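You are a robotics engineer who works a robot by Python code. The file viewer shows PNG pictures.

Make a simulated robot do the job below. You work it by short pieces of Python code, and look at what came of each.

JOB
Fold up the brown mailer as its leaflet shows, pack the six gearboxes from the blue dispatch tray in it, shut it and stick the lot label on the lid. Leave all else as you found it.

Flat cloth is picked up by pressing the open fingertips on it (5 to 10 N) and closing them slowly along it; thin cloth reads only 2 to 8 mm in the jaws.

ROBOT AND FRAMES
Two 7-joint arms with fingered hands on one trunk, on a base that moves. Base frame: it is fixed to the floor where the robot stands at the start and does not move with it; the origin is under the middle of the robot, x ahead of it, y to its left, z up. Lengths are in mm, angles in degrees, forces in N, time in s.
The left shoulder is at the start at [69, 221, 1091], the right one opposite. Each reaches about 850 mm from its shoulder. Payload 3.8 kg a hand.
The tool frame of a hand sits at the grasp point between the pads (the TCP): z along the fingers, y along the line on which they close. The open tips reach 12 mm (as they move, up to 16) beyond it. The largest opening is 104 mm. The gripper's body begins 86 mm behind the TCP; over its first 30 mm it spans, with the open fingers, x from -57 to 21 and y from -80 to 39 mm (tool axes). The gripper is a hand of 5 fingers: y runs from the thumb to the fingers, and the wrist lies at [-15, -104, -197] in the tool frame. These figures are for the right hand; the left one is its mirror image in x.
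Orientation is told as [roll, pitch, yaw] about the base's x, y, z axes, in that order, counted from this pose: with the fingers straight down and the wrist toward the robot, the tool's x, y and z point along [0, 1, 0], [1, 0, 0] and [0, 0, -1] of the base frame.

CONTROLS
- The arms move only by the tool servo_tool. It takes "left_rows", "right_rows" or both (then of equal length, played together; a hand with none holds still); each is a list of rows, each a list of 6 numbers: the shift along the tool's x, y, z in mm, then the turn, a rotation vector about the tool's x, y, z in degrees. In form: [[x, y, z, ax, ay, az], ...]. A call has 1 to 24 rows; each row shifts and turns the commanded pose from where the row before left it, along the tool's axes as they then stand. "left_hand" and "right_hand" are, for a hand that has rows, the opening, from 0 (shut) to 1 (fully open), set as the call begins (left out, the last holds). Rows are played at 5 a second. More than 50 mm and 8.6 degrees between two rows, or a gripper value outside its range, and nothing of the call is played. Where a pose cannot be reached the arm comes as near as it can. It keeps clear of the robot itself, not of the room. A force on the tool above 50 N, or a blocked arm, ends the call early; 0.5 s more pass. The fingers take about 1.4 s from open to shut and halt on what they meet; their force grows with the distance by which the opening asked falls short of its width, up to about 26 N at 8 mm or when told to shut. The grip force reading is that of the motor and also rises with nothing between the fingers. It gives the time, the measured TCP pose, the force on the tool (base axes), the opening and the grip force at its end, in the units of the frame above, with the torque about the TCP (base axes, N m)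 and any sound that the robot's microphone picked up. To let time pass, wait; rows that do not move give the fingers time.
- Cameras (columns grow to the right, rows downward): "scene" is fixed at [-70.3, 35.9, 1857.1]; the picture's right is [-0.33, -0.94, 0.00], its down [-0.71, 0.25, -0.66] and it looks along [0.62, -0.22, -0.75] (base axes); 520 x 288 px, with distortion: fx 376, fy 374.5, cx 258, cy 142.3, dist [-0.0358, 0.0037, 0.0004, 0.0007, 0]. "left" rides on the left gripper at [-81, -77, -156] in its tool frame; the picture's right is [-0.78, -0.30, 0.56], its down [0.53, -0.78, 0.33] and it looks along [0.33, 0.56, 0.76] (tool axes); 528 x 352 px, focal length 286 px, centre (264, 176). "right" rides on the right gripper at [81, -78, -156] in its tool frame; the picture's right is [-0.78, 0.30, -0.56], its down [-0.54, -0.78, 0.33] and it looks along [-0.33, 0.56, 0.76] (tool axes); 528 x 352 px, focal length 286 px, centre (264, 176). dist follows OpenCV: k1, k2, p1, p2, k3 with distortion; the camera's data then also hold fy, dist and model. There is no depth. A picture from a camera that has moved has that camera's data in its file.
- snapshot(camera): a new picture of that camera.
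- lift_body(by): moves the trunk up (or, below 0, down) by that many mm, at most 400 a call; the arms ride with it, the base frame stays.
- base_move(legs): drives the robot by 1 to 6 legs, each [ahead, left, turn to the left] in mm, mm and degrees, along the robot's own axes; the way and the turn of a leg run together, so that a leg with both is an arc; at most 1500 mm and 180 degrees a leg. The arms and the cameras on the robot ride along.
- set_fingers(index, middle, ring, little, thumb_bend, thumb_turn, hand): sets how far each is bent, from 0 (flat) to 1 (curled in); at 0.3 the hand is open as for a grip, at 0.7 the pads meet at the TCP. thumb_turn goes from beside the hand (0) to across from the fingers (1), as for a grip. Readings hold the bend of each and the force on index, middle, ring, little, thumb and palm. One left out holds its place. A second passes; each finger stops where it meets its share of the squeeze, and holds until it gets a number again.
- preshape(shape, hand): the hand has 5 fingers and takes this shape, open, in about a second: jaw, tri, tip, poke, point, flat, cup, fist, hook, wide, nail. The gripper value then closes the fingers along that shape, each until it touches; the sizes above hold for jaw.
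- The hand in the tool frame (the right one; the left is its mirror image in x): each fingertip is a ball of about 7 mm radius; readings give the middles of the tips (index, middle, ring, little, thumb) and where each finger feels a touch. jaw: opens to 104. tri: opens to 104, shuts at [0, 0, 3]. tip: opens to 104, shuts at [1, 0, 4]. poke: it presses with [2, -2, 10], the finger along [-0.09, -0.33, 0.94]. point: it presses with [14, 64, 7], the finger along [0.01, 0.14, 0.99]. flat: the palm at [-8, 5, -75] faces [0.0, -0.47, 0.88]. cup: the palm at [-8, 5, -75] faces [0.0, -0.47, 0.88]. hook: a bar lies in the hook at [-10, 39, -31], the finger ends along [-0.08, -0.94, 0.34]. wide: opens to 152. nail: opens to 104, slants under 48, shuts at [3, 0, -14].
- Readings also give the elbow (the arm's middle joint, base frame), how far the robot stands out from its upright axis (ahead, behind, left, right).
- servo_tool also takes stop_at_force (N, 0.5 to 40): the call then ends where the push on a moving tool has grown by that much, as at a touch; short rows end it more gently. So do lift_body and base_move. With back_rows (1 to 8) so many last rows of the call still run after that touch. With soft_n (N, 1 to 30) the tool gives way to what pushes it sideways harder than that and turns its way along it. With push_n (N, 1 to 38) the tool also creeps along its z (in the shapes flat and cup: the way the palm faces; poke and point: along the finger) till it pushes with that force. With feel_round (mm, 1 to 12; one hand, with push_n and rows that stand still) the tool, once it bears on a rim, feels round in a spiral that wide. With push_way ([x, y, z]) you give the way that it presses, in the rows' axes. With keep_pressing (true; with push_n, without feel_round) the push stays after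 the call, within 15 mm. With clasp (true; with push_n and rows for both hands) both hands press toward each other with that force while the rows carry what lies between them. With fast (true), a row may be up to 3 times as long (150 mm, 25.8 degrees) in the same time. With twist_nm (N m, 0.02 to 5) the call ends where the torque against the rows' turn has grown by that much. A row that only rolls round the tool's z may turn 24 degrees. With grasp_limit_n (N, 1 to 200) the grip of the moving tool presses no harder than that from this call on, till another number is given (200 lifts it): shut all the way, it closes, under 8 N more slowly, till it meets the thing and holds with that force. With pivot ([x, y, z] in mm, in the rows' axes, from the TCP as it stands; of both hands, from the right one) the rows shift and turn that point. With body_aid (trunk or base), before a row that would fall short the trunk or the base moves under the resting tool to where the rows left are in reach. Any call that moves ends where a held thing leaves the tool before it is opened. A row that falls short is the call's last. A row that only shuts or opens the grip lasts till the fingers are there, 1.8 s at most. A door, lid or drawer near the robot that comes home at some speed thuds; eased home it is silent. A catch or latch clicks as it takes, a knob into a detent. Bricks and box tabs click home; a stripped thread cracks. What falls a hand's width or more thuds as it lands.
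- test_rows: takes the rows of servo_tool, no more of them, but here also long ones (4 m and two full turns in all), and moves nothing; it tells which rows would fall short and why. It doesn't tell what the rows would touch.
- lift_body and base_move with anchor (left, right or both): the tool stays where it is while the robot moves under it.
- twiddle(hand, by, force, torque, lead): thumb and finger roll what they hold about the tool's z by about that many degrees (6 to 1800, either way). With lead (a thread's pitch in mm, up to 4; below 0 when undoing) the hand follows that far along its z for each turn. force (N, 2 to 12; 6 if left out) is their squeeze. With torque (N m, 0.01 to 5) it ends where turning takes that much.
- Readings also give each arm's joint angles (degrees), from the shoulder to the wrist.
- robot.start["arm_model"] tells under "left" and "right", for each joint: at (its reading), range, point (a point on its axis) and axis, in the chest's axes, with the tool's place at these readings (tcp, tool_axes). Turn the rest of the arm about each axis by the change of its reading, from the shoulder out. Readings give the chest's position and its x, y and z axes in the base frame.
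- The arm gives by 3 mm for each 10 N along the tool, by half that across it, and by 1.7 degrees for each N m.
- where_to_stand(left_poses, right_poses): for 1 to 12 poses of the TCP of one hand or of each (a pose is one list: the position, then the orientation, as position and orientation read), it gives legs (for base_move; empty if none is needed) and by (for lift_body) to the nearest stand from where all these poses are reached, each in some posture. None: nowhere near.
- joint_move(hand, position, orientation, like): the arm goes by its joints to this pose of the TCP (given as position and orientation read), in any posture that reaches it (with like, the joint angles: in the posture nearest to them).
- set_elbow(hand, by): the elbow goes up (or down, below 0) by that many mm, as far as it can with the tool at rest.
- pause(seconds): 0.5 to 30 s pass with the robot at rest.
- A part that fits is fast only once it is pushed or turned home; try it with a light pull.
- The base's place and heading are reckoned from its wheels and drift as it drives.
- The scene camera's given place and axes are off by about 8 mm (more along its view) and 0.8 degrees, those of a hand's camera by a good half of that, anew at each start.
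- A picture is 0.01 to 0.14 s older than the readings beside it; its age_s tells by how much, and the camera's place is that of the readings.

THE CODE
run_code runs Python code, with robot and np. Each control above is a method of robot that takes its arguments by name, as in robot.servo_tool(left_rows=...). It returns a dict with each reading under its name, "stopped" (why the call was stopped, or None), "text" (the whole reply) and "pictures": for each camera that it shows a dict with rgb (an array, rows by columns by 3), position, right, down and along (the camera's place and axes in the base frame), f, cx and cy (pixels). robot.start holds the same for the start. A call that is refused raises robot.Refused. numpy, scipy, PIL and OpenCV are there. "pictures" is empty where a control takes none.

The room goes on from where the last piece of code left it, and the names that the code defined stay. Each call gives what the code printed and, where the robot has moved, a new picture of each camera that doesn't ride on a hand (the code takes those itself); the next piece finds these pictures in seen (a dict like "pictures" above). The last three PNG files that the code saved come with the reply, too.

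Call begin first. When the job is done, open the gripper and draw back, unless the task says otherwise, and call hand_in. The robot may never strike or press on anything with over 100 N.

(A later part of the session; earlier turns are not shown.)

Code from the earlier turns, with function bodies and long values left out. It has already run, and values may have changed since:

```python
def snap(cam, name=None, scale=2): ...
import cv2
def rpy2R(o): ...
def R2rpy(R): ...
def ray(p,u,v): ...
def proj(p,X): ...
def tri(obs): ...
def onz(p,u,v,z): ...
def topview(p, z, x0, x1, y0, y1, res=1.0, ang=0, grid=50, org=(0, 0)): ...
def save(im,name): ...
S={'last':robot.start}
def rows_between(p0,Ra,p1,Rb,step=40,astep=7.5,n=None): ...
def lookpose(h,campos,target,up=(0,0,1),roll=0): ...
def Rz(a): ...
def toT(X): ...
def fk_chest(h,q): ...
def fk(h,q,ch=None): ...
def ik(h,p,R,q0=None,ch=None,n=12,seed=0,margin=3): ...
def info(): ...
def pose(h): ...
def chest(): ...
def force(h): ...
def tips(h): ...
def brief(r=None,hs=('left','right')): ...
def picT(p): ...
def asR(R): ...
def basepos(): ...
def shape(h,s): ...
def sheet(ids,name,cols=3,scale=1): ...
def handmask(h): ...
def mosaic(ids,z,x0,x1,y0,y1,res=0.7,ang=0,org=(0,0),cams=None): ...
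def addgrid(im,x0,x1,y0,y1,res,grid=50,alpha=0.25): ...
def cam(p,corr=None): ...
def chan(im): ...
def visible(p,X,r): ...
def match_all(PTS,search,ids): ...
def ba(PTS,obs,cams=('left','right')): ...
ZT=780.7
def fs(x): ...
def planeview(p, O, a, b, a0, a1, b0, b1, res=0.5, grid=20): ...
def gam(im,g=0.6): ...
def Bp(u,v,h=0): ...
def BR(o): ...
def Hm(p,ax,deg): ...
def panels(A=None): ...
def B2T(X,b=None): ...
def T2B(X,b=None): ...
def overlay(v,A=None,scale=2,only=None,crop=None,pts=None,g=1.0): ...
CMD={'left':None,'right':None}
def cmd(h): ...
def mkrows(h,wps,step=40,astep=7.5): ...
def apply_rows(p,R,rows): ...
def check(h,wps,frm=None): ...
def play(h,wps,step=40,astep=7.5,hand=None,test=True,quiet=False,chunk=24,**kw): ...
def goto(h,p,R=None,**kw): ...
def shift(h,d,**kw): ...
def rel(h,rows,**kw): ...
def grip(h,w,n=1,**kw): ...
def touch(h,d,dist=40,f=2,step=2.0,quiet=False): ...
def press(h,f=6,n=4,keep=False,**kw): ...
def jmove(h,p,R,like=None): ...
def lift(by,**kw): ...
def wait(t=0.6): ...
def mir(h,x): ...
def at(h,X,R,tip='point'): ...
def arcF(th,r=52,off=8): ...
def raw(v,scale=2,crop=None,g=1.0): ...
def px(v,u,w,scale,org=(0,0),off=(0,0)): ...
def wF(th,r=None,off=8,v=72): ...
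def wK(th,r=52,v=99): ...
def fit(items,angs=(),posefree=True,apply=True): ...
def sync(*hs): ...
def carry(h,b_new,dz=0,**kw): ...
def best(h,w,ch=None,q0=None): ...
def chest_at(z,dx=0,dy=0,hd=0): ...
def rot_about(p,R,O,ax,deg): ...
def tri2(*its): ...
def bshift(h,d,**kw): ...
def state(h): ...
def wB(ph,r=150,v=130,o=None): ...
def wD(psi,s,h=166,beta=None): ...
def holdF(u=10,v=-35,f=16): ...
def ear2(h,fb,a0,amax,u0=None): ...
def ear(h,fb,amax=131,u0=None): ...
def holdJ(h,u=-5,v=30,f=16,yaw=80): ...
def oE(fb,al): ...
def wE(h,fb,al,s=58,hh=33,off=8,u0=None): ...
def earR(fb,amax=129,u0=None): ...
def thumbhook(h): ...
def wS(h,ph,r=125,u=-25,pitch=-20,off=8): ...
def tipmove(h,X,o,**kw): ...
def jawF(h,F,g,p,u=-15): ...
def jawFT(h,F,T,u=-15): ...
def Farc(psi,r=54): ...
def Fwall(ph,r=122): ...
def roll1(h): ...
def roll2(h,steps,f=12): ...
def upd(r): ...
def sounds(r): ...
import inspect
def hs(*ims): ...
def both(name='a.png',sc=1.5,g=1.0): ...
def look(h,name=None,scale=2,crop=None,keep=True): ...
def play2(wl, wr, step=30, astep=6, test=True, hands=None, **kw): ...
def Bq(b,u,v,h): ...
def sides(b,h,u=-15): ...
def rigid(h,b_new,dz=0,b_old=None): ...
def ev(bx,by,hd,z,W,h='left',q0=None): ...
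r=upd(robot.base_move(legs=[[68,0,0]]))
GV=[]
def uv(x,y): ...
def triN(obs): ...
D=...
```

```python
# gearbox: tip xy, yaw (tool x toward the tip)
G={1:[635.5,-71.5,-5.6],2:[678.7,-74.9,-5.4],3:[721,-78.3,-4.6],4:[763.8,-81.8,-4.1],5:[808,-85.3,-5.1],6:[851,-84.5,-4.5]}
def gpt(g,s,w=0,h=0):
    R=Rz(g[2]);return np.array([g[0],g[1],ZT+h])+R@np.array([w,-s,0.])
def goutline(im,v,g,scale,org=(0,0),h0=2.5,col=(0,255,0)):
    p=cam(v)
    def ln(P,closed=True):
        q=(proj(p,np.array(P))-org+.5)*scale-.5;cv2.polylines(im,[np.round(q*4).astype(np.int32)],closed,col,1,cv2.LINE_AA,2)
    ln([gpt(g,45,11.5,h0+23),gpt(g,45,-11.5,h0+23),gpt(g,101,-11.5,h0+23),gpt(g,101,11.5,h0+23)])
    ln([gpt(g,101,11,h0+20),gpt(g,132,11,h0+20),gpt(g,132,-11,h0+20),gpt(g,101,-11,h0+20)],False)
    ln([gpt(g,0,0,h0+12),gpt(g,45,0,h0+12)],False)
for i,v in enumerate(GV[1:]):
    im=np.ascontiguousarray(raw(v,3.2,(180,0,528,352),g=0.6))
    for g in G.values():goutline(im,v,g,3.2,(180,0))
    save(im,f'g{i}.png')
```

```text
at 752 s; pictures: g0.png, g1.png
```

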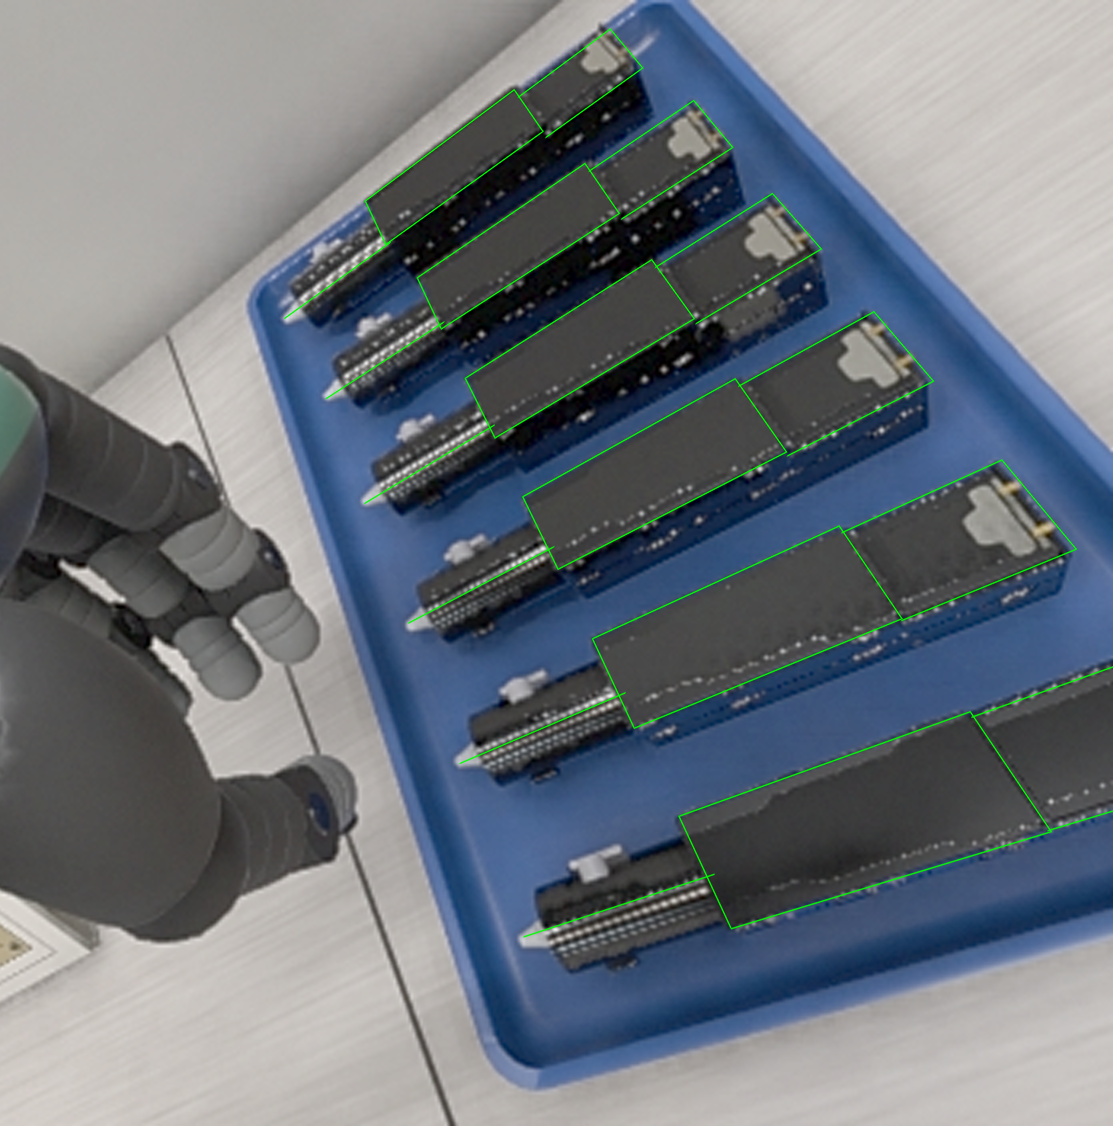

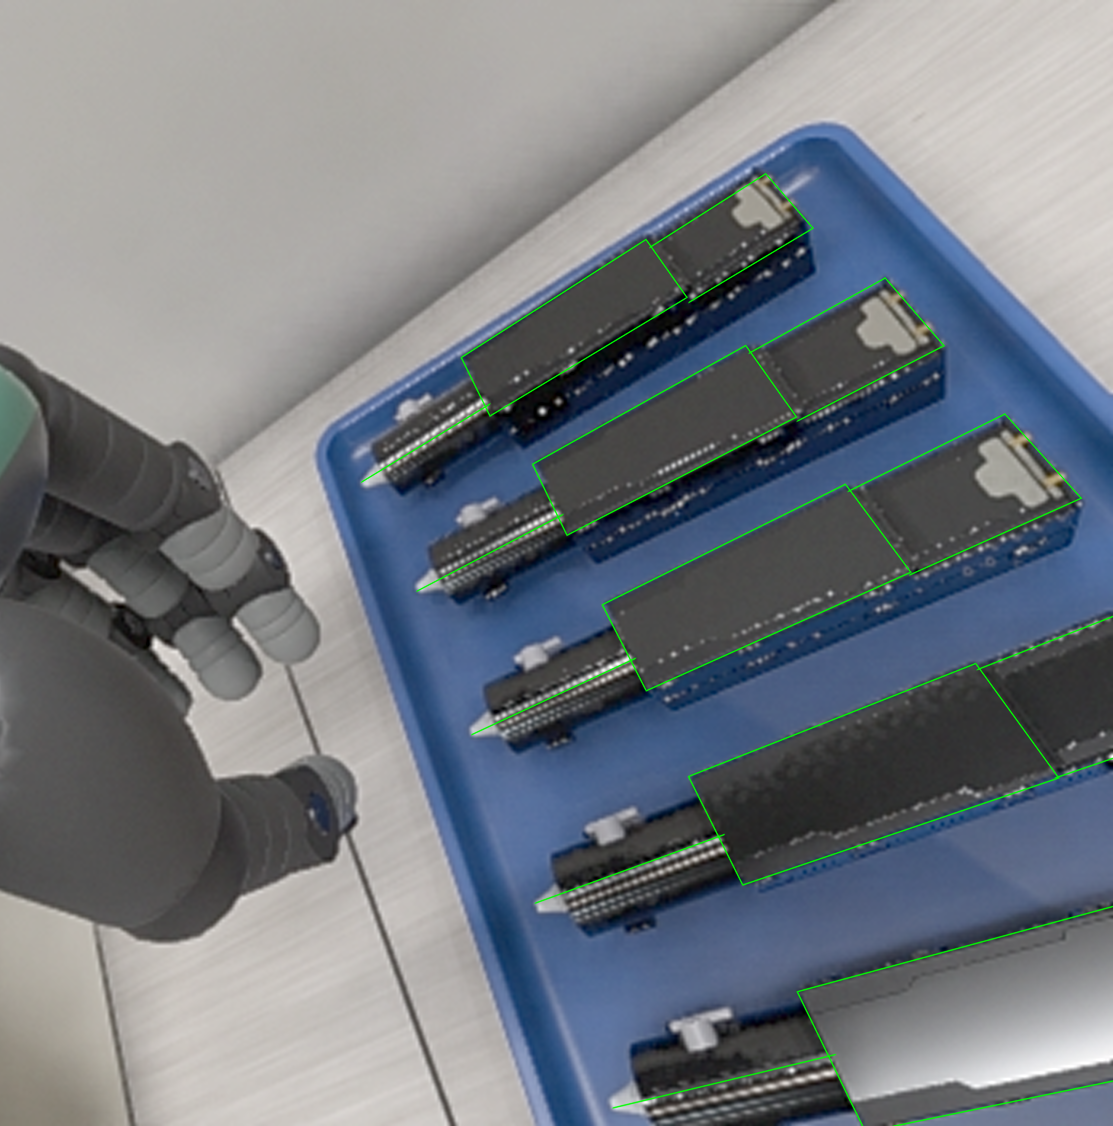

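```python
for q in ((217,470),(500,255),(835,0)):print(onz(cam(GV[2]),*uv(*q),ZT).round(0))
def gpose(g,h=17.0,pitch=0,s=84,w=0,up=0):
    R=Rz(g[2])@asR([0,pitch,0]);p=gpt(g,s,w,h+up)-R@np.array([0,0,3.7]);return p,R
g=G[1]
play('left',[([700,-100,880],[0,0,0]),gpose(g,up=45)],quiet=True,hand=0.27,grasp_limit_n=16)
play('left',[gpose(g,up=20)],quiet=True);wait(0.5)
v=look('left');im=np.ascontiguousarray(raw(v,3,g=0.6))
for g_ in G.values():goutline(im,v,g_,3)
save(im,'a.png');print(tips('left')-gpt(g,84),pose('left')[0]-cmd('left')[0])
```

```text
[905. -33. 781.]
[ 905. -156.  781.]
[ 906. -268.  781.]
[[ 20.5  -7.8  36.2]
 [ 23.1   9.7  35.5]
 [ 24.7  25.4  39.5]
 [ 28.6  39.8  52.2]
 [-21.5   3.5  36.9]] [ 0.6  0.2 -1.1]
at 755 s; pictures: scene, a.png
```

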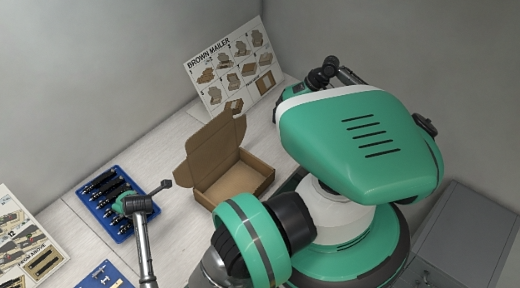

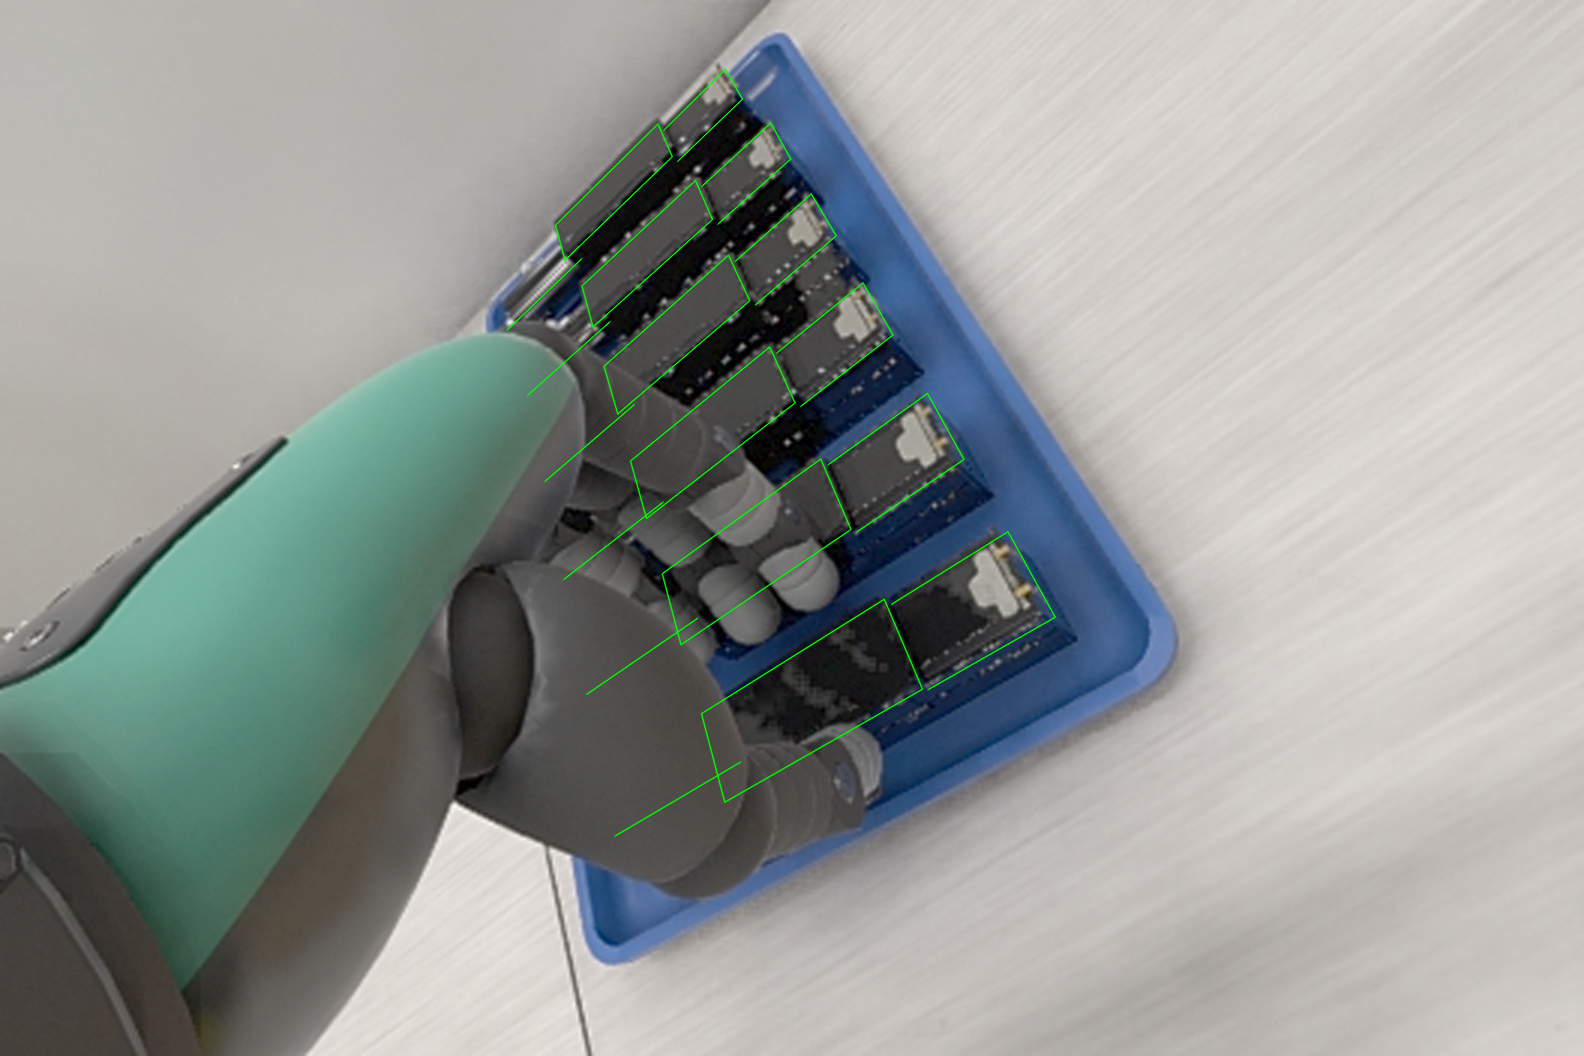

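```python
G[1][2]=-5.0;g=G[1]
def gstate(h='left'):
    r=S['last'];print('  F',force(h).round(1),'w',r[h+'_width'],'ff',r[h+'_finger forces'],'p',(pose(h)[0]-[0,0,ZT]).round(1))
wait(0.6);F0=force('left');print(S['last']['left_mean force'])
r=play('left',[gpose(g,h=17.5,w=-0.5)],step=3,quiet=True,stop_at_force=3);gstate()
if not r['stopped']:
    r=grip('left',0,5,grasp_limit_n=16);gstate()
    r=shift('left',[0,0,40],step=10,quiet=True);wait(0.8);gstate();print(S['last']['left_mean force'],S['last']['left_torque'])
v=look('left');save(raw(v,3,g=0.6),'a.png')
```

```text
[0.18, 0.3, 0.05]
EXTRA {'stopped in row 5 (left hand)': "the force on the tool changed by as much as was asked; the commanded pose now lies on the row's line, as far along as the tool got"}
t=756.7 stop=stopped in row 5 (left hand): the force on the tool changed by as much as was asked; the commanded pose now lies on the row's line, as far along as the tool got
 left: p=[ 627.1 -154.6  813.3] o=[ 0.1 -0.2 -5.6] F=[0.7 0.  0.6] w=25.4 g=0.0 ff=[0.1, 0.0, 0.0, 0.0, 0.0, 0.0] q=[ -6  44   6 117  27 -69  31]
  F [0.7 0.  0.6] w 25.4 ff [0.1, 0.0, 0.0, 0.0, 0.0, 0.0] p [ 627.1 -154.6   32.6]
at 757 s; pictures: scene, a.png
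```

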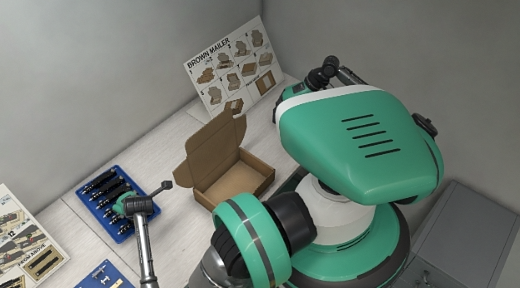

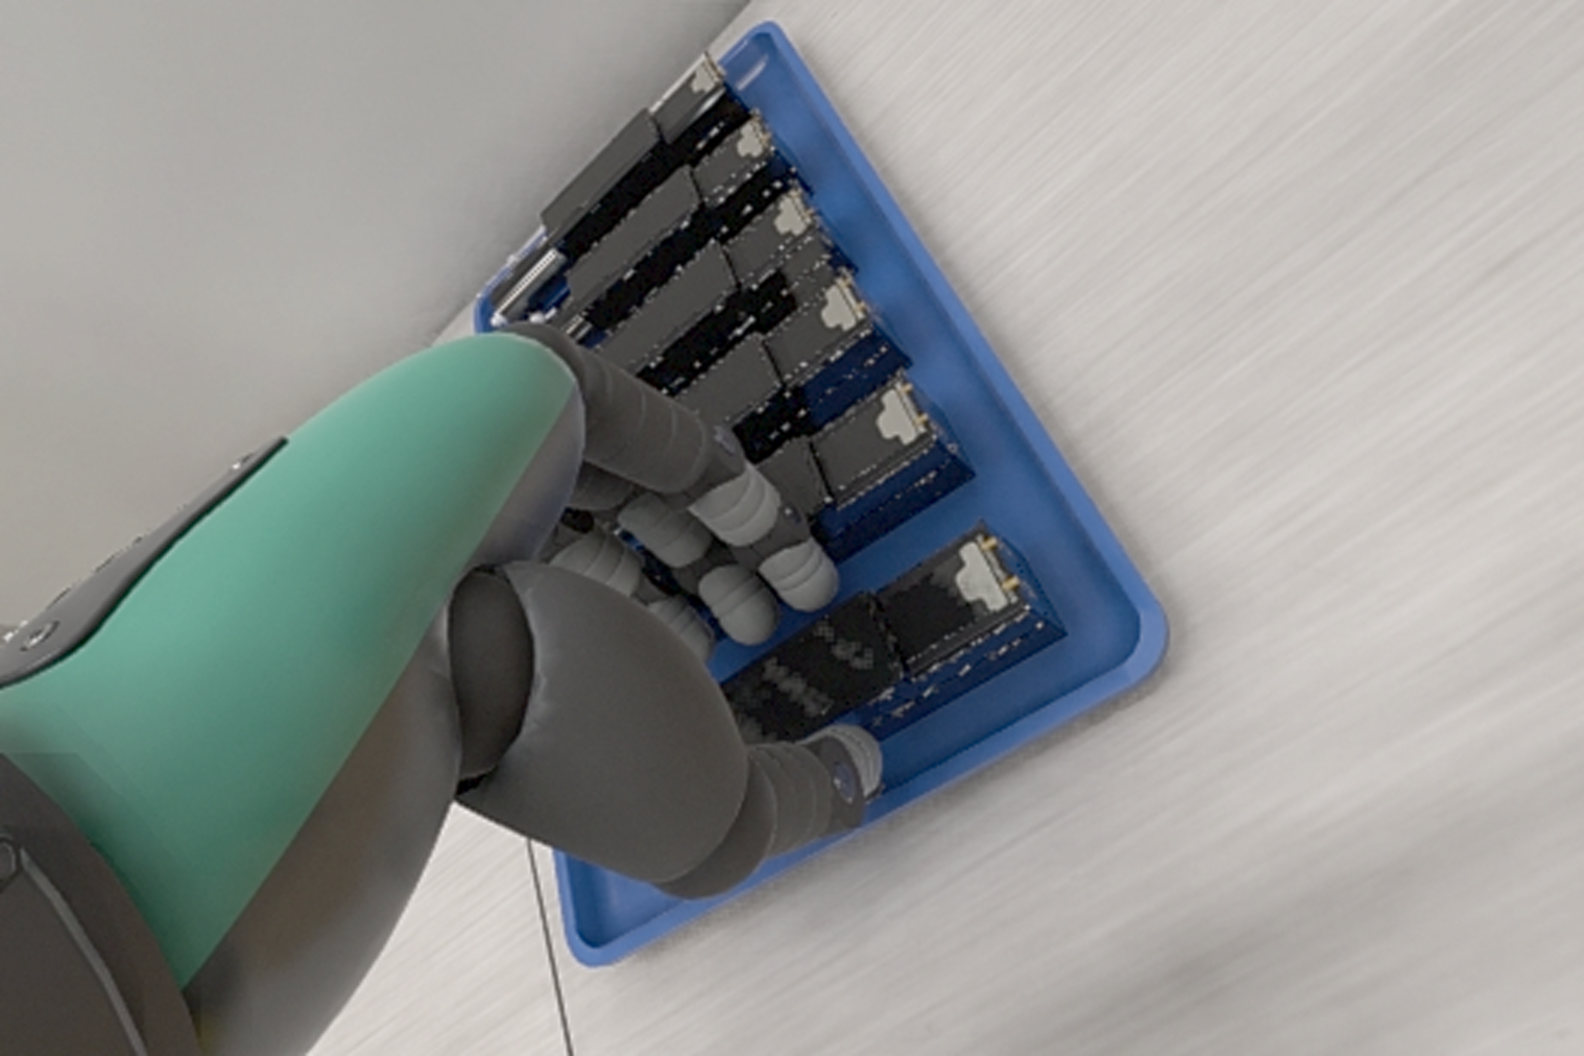

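```python
sync('left');v=look('left');im=np.ascontiguousarray(raw(v,4,(150,0,420,340),g=0.6))
for g_ in G.values():goutline(im,v,g_,4,(150,0))
save(im,'a.png');print((Rz(g[2]).T@(tips('left')-gpt(g,84)).T).T.round(1),S['last']['left_fingertips'],S['last'].get('left_touch'))
```

```text
[[ 20.4  -6.7  29. ]
 [ 21.4  11.   28.3]
 [ 21.4  26.8  32.3]
 [ 23.9  41.5  44.9]
 [-22.4   0.6  29.7]] [[-6.1, 20.6, 3.5], [11.6, 21.5, 4.2], [27.4, 21.5, 0.2], [42.1, 24.0, -12.4], [1.1, -22.3, 2.6]] None
at 757 s; pictures: scene, a.png
```

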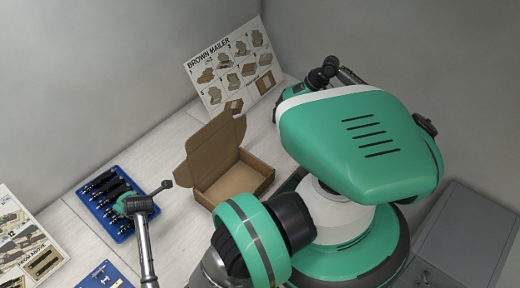

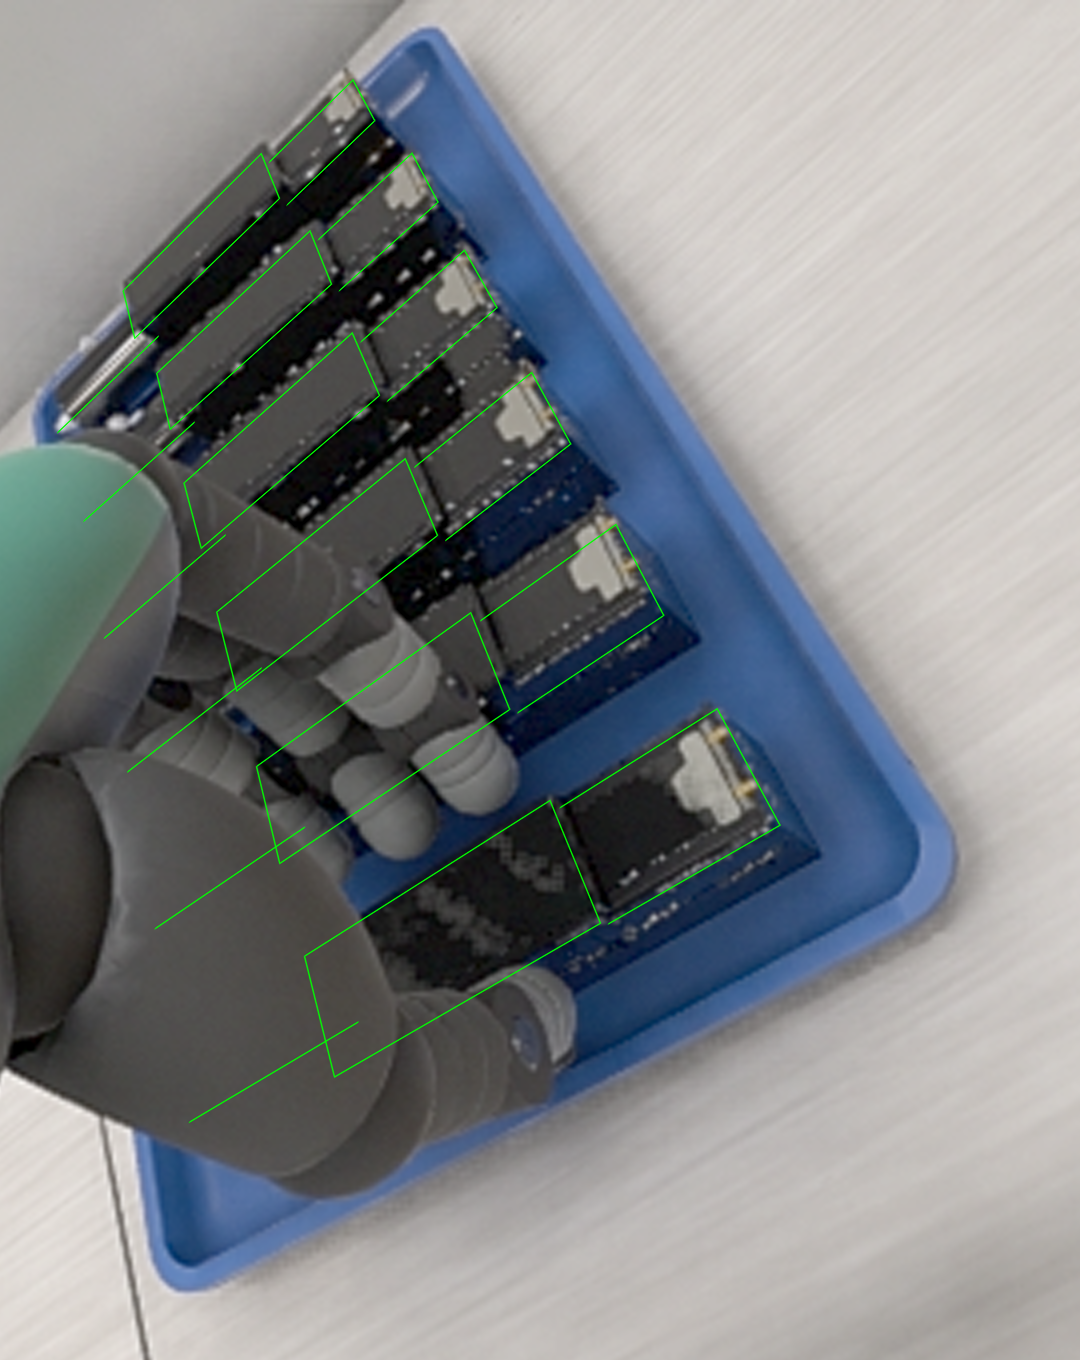

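```python
def ontool(v,uv_,x):
    o,d=ray(cam(v),*uv_);o=v['R'].T@(o-v['tcp']);d=v['R'].T@d;return o+d*(x-o[0])/d[0]
def u4(x,y):return (150+(x+.5)/4-.5,(y+.5)/4-.5)
for n,q,x in (('tipc',(475,778),-6.1),('DIP',(455,686),-13.5),('PIP',(360,586),-15),('distal back',(517,760),-8),('mid back',(438,660),-9),('thumb IP',(525,1040),-8),('thumbtip',(545,1000),0),('thumb back',(550,1095),-2),('thumb back2',(410,1165),-2),('thumb back3',(330,1197),0)):
    print(n,ontool(v,u4(*q),x).round(1))
```

```text
tipc [-6.1 21.9  4.7]
DIP [-13.5  32.6  -5.9]
PIP [-15.   41.5 -29.7]
distal back [-8.  30.1 20.9]
mid back [-9.  44.9  1.2]
thumb IP [ -8.  -28.8 -13.7]
thumbtip [  0.  -15.4  13.3]
thumb back [ -2.  -33.   -0.2]
thumb back2 [ -2.  -43.6 -39.1]
thumb back3 [  0.  -46.3 -51.8]
at 757 s; pictures: none, as the robot has not moved
```

```python
G[2][0]+=4.0;g=G[1]
r=play('left',[gpose(g,h=20,w=-1.0)],step=1.5,quiet=True,stop_at_force=4);gstate()
if not r['stopped']:
    r=grip('left',0,5,grasp_limit_n=16);gstate();print(S['last'].get('left_touch'))
    r=shift('left',[0,0,30],step=8,quiet=True);wait(1.0);gstate();print(S['last']['left_mean force'],S['last']['left_torque'],S['last'].get('left_touch'))
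v=look('left');save(raw(v,3,g=0.6),'a.png')
```

```text
EXTRA {'stopped in row 5 (left hand)': "the force on the tool changed by as much as was asked; the commanded pose now lies on the row's line, as far along as the tool got"}
t=758.7 stop=stopped in row 5 (left hand): the force on the tool changed by as much as was asked; the commanded pose now lies on the row's line, as far along as the tool got
 left: p=[ 627.2 -154.5  810.6] o=[ 0.1 -0.5 -5.1] F=[-0.1  0.3  0.9] w=26.6 g=0.1 ff=[0.1, 1.1, 0.0, 0.0, 0.0, 0.1] q=[ -6  44   6 117  26 -69  31]
  F [-0.1  0.3  0.9] w 26.6 ff [0.1, 1.1, 0.0, 0.0, 0.0, 0.1] p [ 627.2 -154.5   29.9]
at 759 s; pictures: scene, a.png
```

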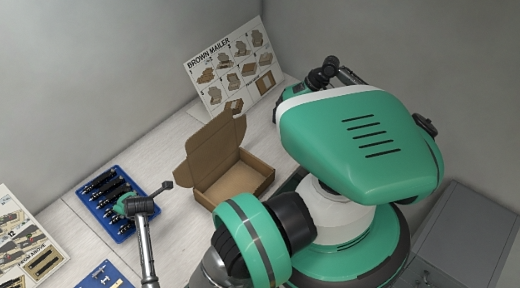

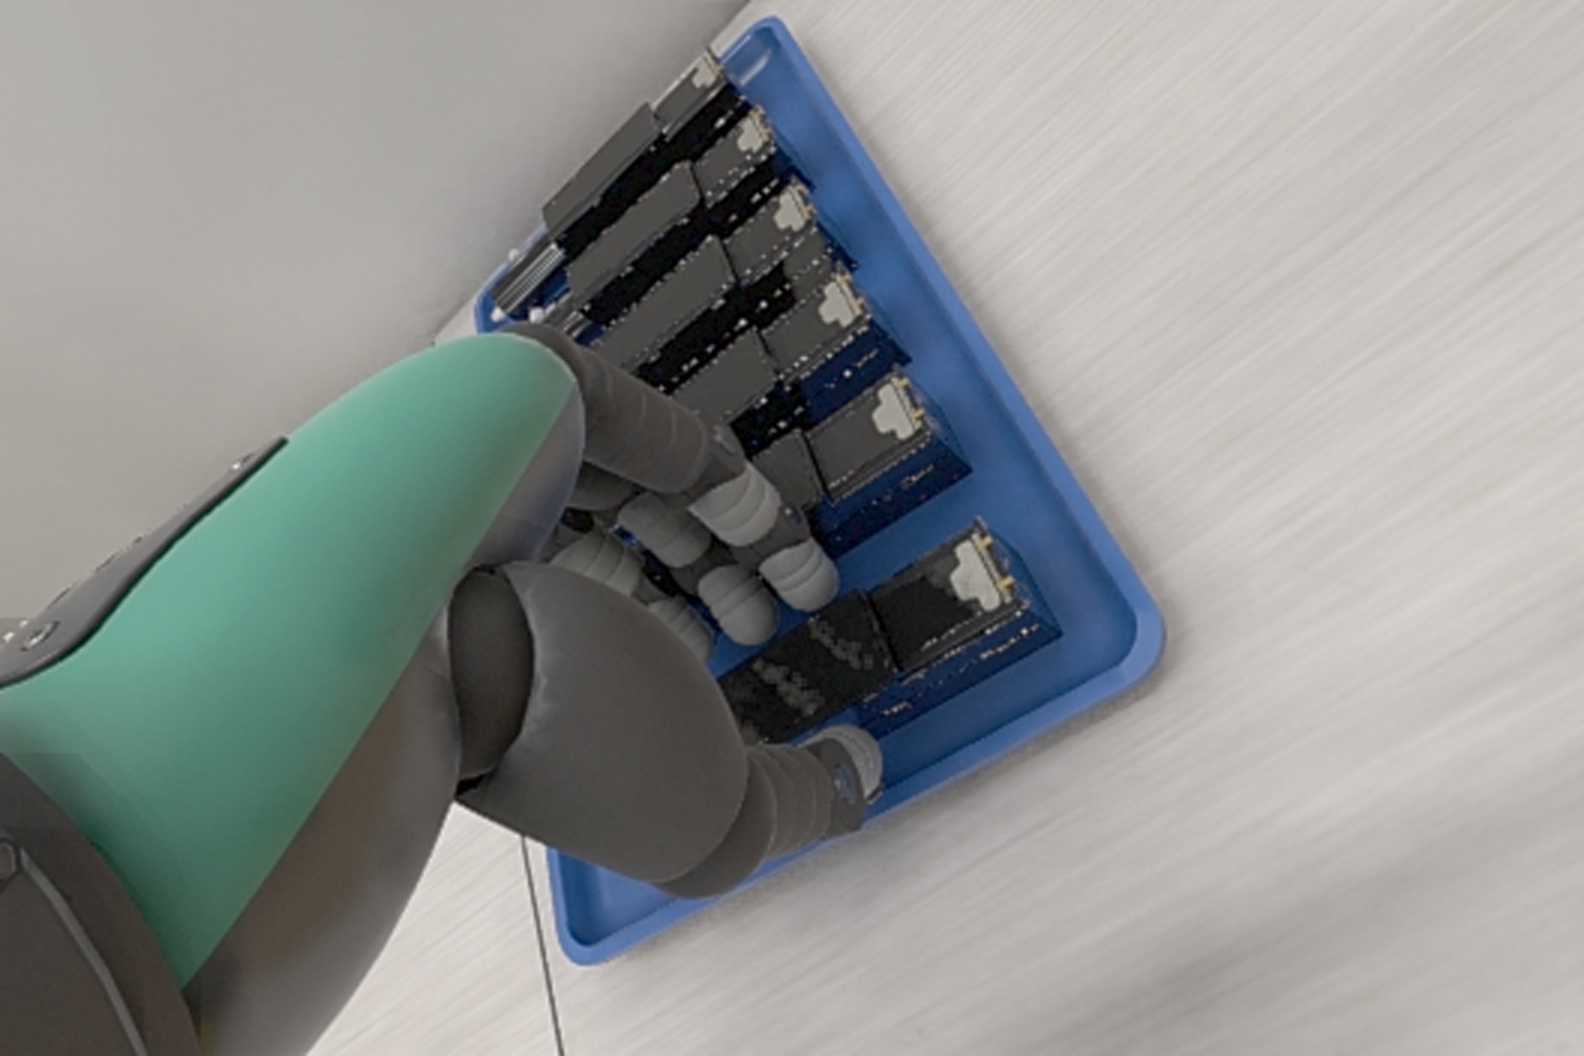

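```python
wait(0.5)
def gtouch(g,h='left'):
    p,R=pose(h);T=S['last'].get(h+'_touch') or []
    f=lambda X:(Rz(g[2]).T@(X-gpt(g,84))).round(1).tolist()
    print('  touch',[None if t is None else f(p+R@np.array(t)) for t in T],'tips',[f(t) for t in tips(h)],S['last'][h+'_finger forces'])
for k in range(3):wait(0.5);gtouch(g)
print(S['last']['left_mean force'],S['last']['left_torque'])
```

```text
touch [None, [35.3, 11.3, 28.1], None, None, None] tips [[19.6, -5.6, 26.9], [20.5, 12.1, 26.2], [20.6, 27.9, 30.2], [23.1, 42.6, 42.8], [-23.3, 1.7, 27.8]] [0.1, 2.0, 0.1, 0.0, 0.0, 0.0]
  touch [None, [35.1, 12.2, 29.2], None, None, None] tips [[19.5, -5.6, 26.5], [20.3, 10.2, 26.5], [20.4, 27.8, 29.8], [23.0, 42.5, 42.4], [-23.4, 1.6, 27.4]] [0.1, 1.4, 0.0, 0.1, 0.0, 0.0]
  touch [None, [35.7, 12.2, 28.6], None, None, None] tips [[19.5, -6.0, 26.8], [19.8, 11.4, 25.7], [20.5, 27.5, 30.1], [23.0, 42.2, 42.7], [-23.4, 1.3, 27.7]] [0.0, 1.6, 0.0, 0.1, 0.1, 0.0]
[0.03, -0.65, 1.29] [0.05, -0.03, -0.03]
at 761 s; pictures: scene
```

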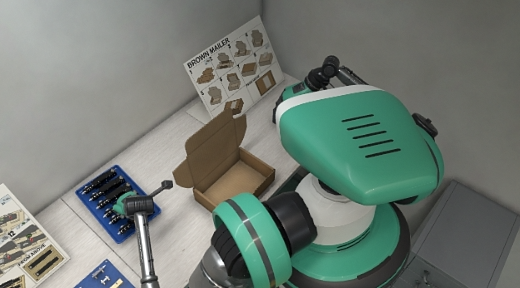

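```python
sync('left')
r=play('left',[gpose(g,h=26,w=-3.5),gpose(g,h=22,w=-6.0)],step=1.2,quiet=True,stop_at_force=5);gstate();gtouch(g)
if not r['stopped']:
    r=grip('left',0,5,grasp_limit_n=14);gstate();gtouch(g)
v=look('left');save(raw(v,4,(150,100,420,340),g=0.6),'a.png')
```

```text
F [ 0.8 -0.   0.8] w 26.6 ff [0.1, 0.0, 0.0, 0.0, 0.0, 0.0] p [ 622.5 -156.7   27.4]
  touch [] tips [[15.1, -8.1, 23.8], [16.9, 9.7, 23.1], [16.1, 25.4, 27.1], [18.6, 40.1, 39.7], [-27.8, -0.9, 24.9]] [0.1, 0.0, 0.0, 0.0, 0.0, 0.0]
  F [-0.5 -0.2  0.3] w 16.3 ff [8.9, 2.1, 2.6, 0.0, 13.8, 0.0] p [ 622.5 -156.7   27.8]
  touch [[4.8, -8.5, 24.2], [3.8, 8.0, 24.5], [2.7, 25.1, 26.2], None, [-18.0, -2.8, 25.2]] tips [[7.6, -8.8, 23.7], [9.6, 8.9, 25.2], [7.6, 26.2, 26.7], [5.6, 40.2, 39.3], [-23.3, -2.7, 24.6]] [8.9, 2.1, 2.6, 0.0, 13.8, 0.0]
at 765 s; pictures: scene, a.png
```

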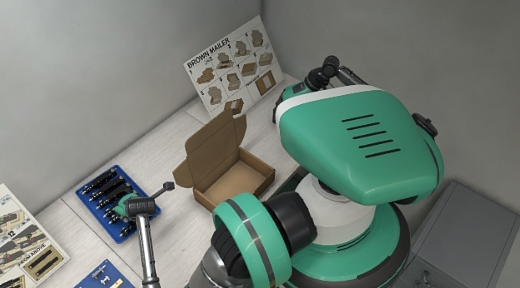

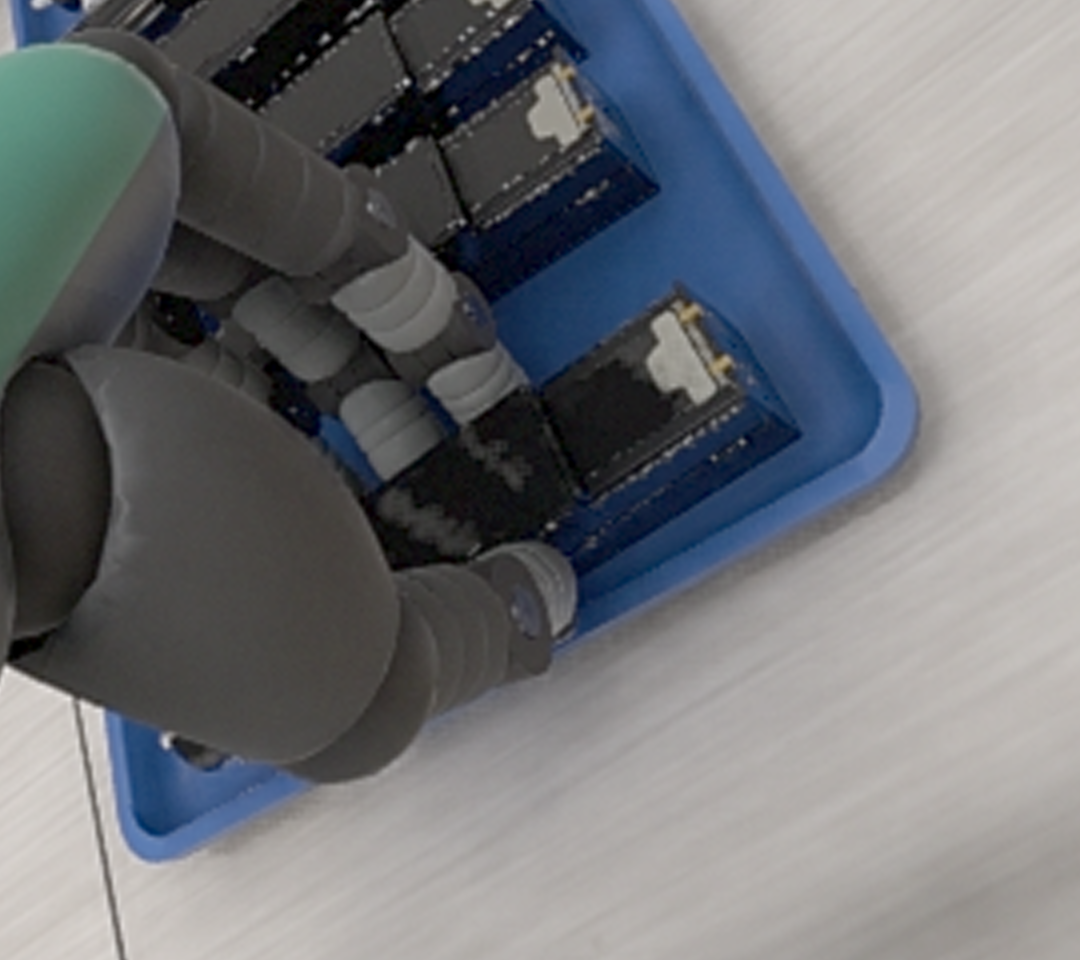

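```python
wait(1.0);print(S['last']['left_mean force'],S['last']['left_torque'])
r=shift('left',[0,0,6],step=2,quiet=True);gstate()
r=shift('left',[0,0,20],step=5,quiet=True);wait(2.0);gstate();print(S['last']['left_mean force'],S['last']['left_torque'],S['last'].get('left_touch'))
v=look('left');save(raw(v,4,(150,100,420,340),g=0.6),'a.png')
```

```text
[-0.28, 0.14, 0.85] [0.02, 0.03, -0.02]
  F [-0.1  0.6 -0.7] w 16.3 ff [8.6, 2.0, 3.2, 0.0, 13.7, 0.0] p [ 622.9 -155.4   32.5]
  F [-0.4 -0.1 -0.6] w 15.8 ff [8.2, 2.6, 2.4, 0.0, 13.2, 0.0] p [ 622.4 -155.2   51.9]
[0.03, 0.09, -0.54] [-0.03, 0.0, -0.03] [[-5.0, 8.6, 4.1], [10.5, 8.6, 4.0], [27.5, 9.6, -0.1], None, [1.5, -13.9, 3.0]]
at 770 s; pictures: scene, a.png
```

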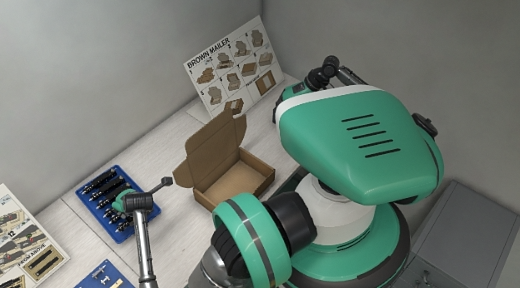

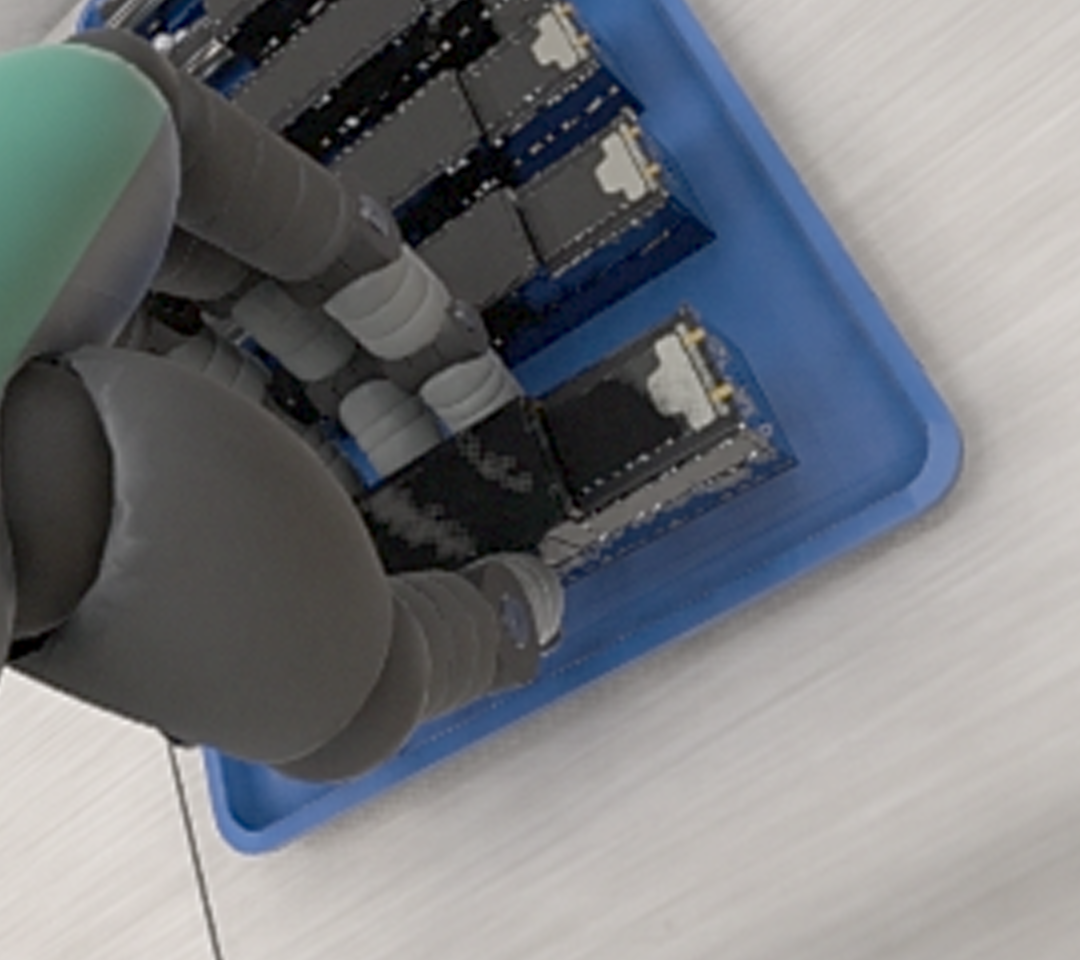

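```python
sync('left')
def toBox(v,u=-14,h=105):
    return [([600,-160,ZT+105],[0,0,-12]),([510,-185,ZT+110],[0,0,-45]),([452,-260,ZT+110],[0,0,-80]),(Bp(u-4,110,ZT*0+110),BR([0,0,-90])),(Bp(u,v,h),BR([0,0,-90]))]
print(check('left',toBox(-45)))
r=play('left',toBox(-45),step=25,astep=6,quiet=True);gstate()
vl,vr=both()
save(hs(overlay(vl,scale=1.5),overlay(vr,scale=1.5)),'b.png')
```

```text
(True, 'every row is in reach\nleft fingertips at the last pose, as now bent (base frame): [[643.0, -185.0, 881.0], [657.0, -177.0, 881.0], [671.0, -168.0, 886.0], [681.0, -158.0, 898.0], [631.0, -153.0, 882.0]]')
  F [ 0.2 -0.1 -0.9] w 15.1 ff [9.1, 1.7, 1.6, 0.1, 12.4, 0.0] p [ 454.  -482.   105.9]
views 184 185
at 777 s; pictures: scene, a.png, b.png
```

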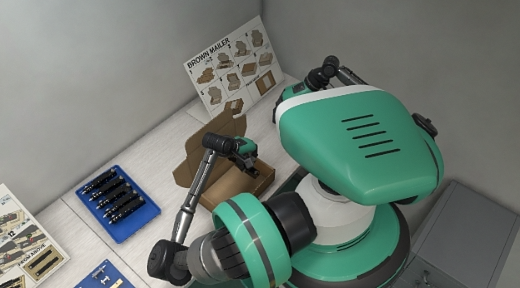

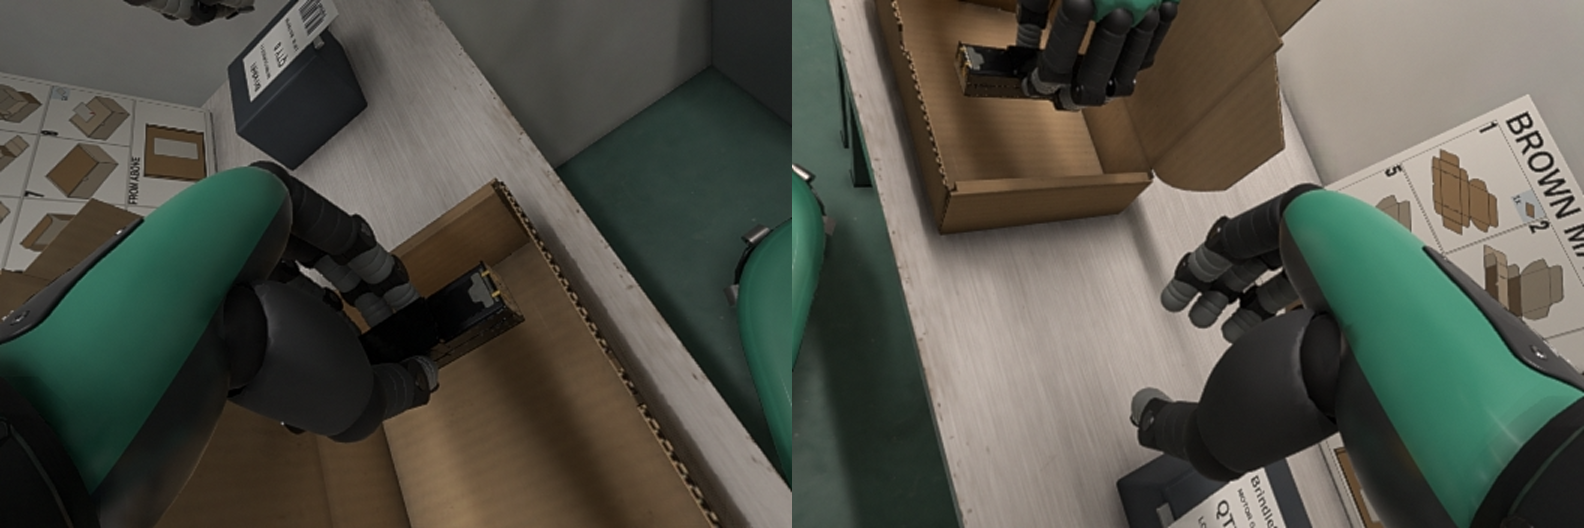

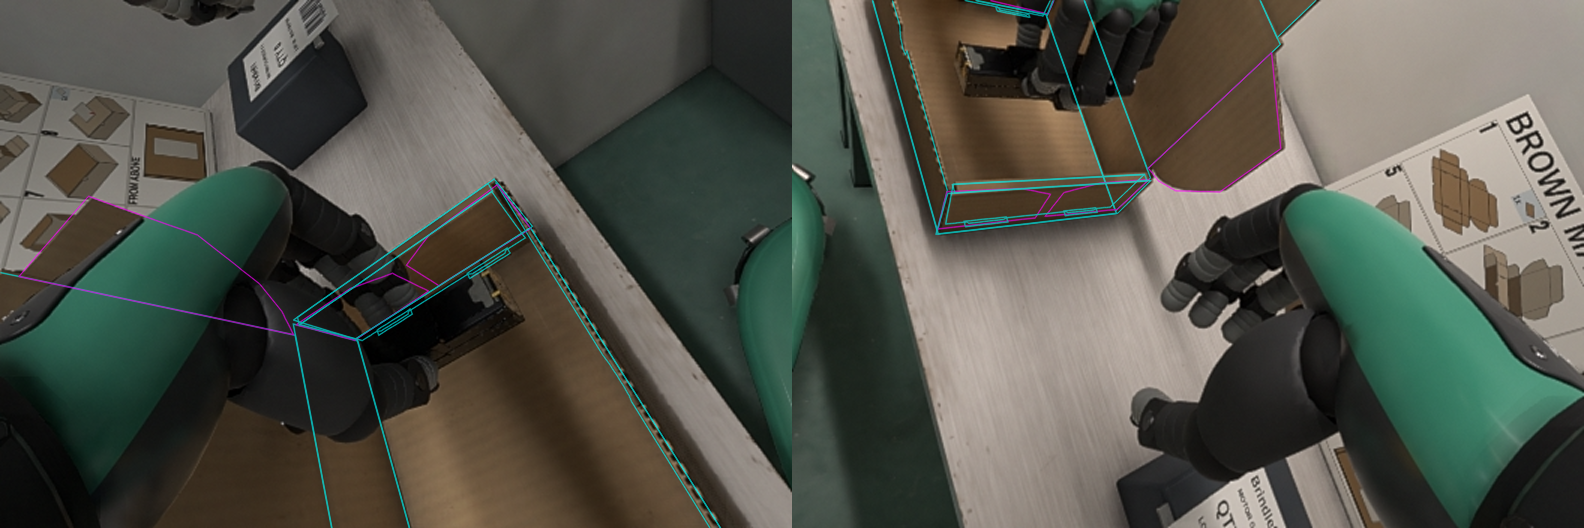

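```python
a=tri2(px(vl,483,262,1.5),px(vr,957-792,66,1.5));b=tri2(px(vl,503,303,1.5),px(vr,960-792,42,1.5));print(a,b)
r=play('left',[(Bp(-14,-50,100),BR([0,0,-91]))],quiet=True)
r=play('left',[(Bp(-14,-50,40),BR([0,0,-91]))],step=5,quiet=True,stop_at_force=3);gstate()
if not r['stopped']:
    r=touch('left',[0,0,-1],18,f=2.5,step=1.5,quiet=True);gstate()
vl,vr=both(g=0.7)
```

```text
(array([-61.6, -52.3, 105.5]), [1.3, 1.3]) (array([-58.2, -33.8, 104.6]), [1.5, 1.5])
  F [ 0.4  0.  -0.4] w 16.8 ff [10.2, 2.0, 1.2, 0.0, 13.4, 0.0] p [ 455.  -485.9   39.2]
EXTRA {'stopped in row 12 (left hand)': "the force on the tool changed by as much as was asked; the commanded pose now lies on the row's line, as far along as the tool got"}
  F [-0.9 -0.3  1.5] w 15.7 ff [9.6, 2.1, 0.8, 0.0, 12.7, 0.0] p [ 455.5 -486.2   26. ]
views 186 187
at 784 s; pictures: scene, a.png
```

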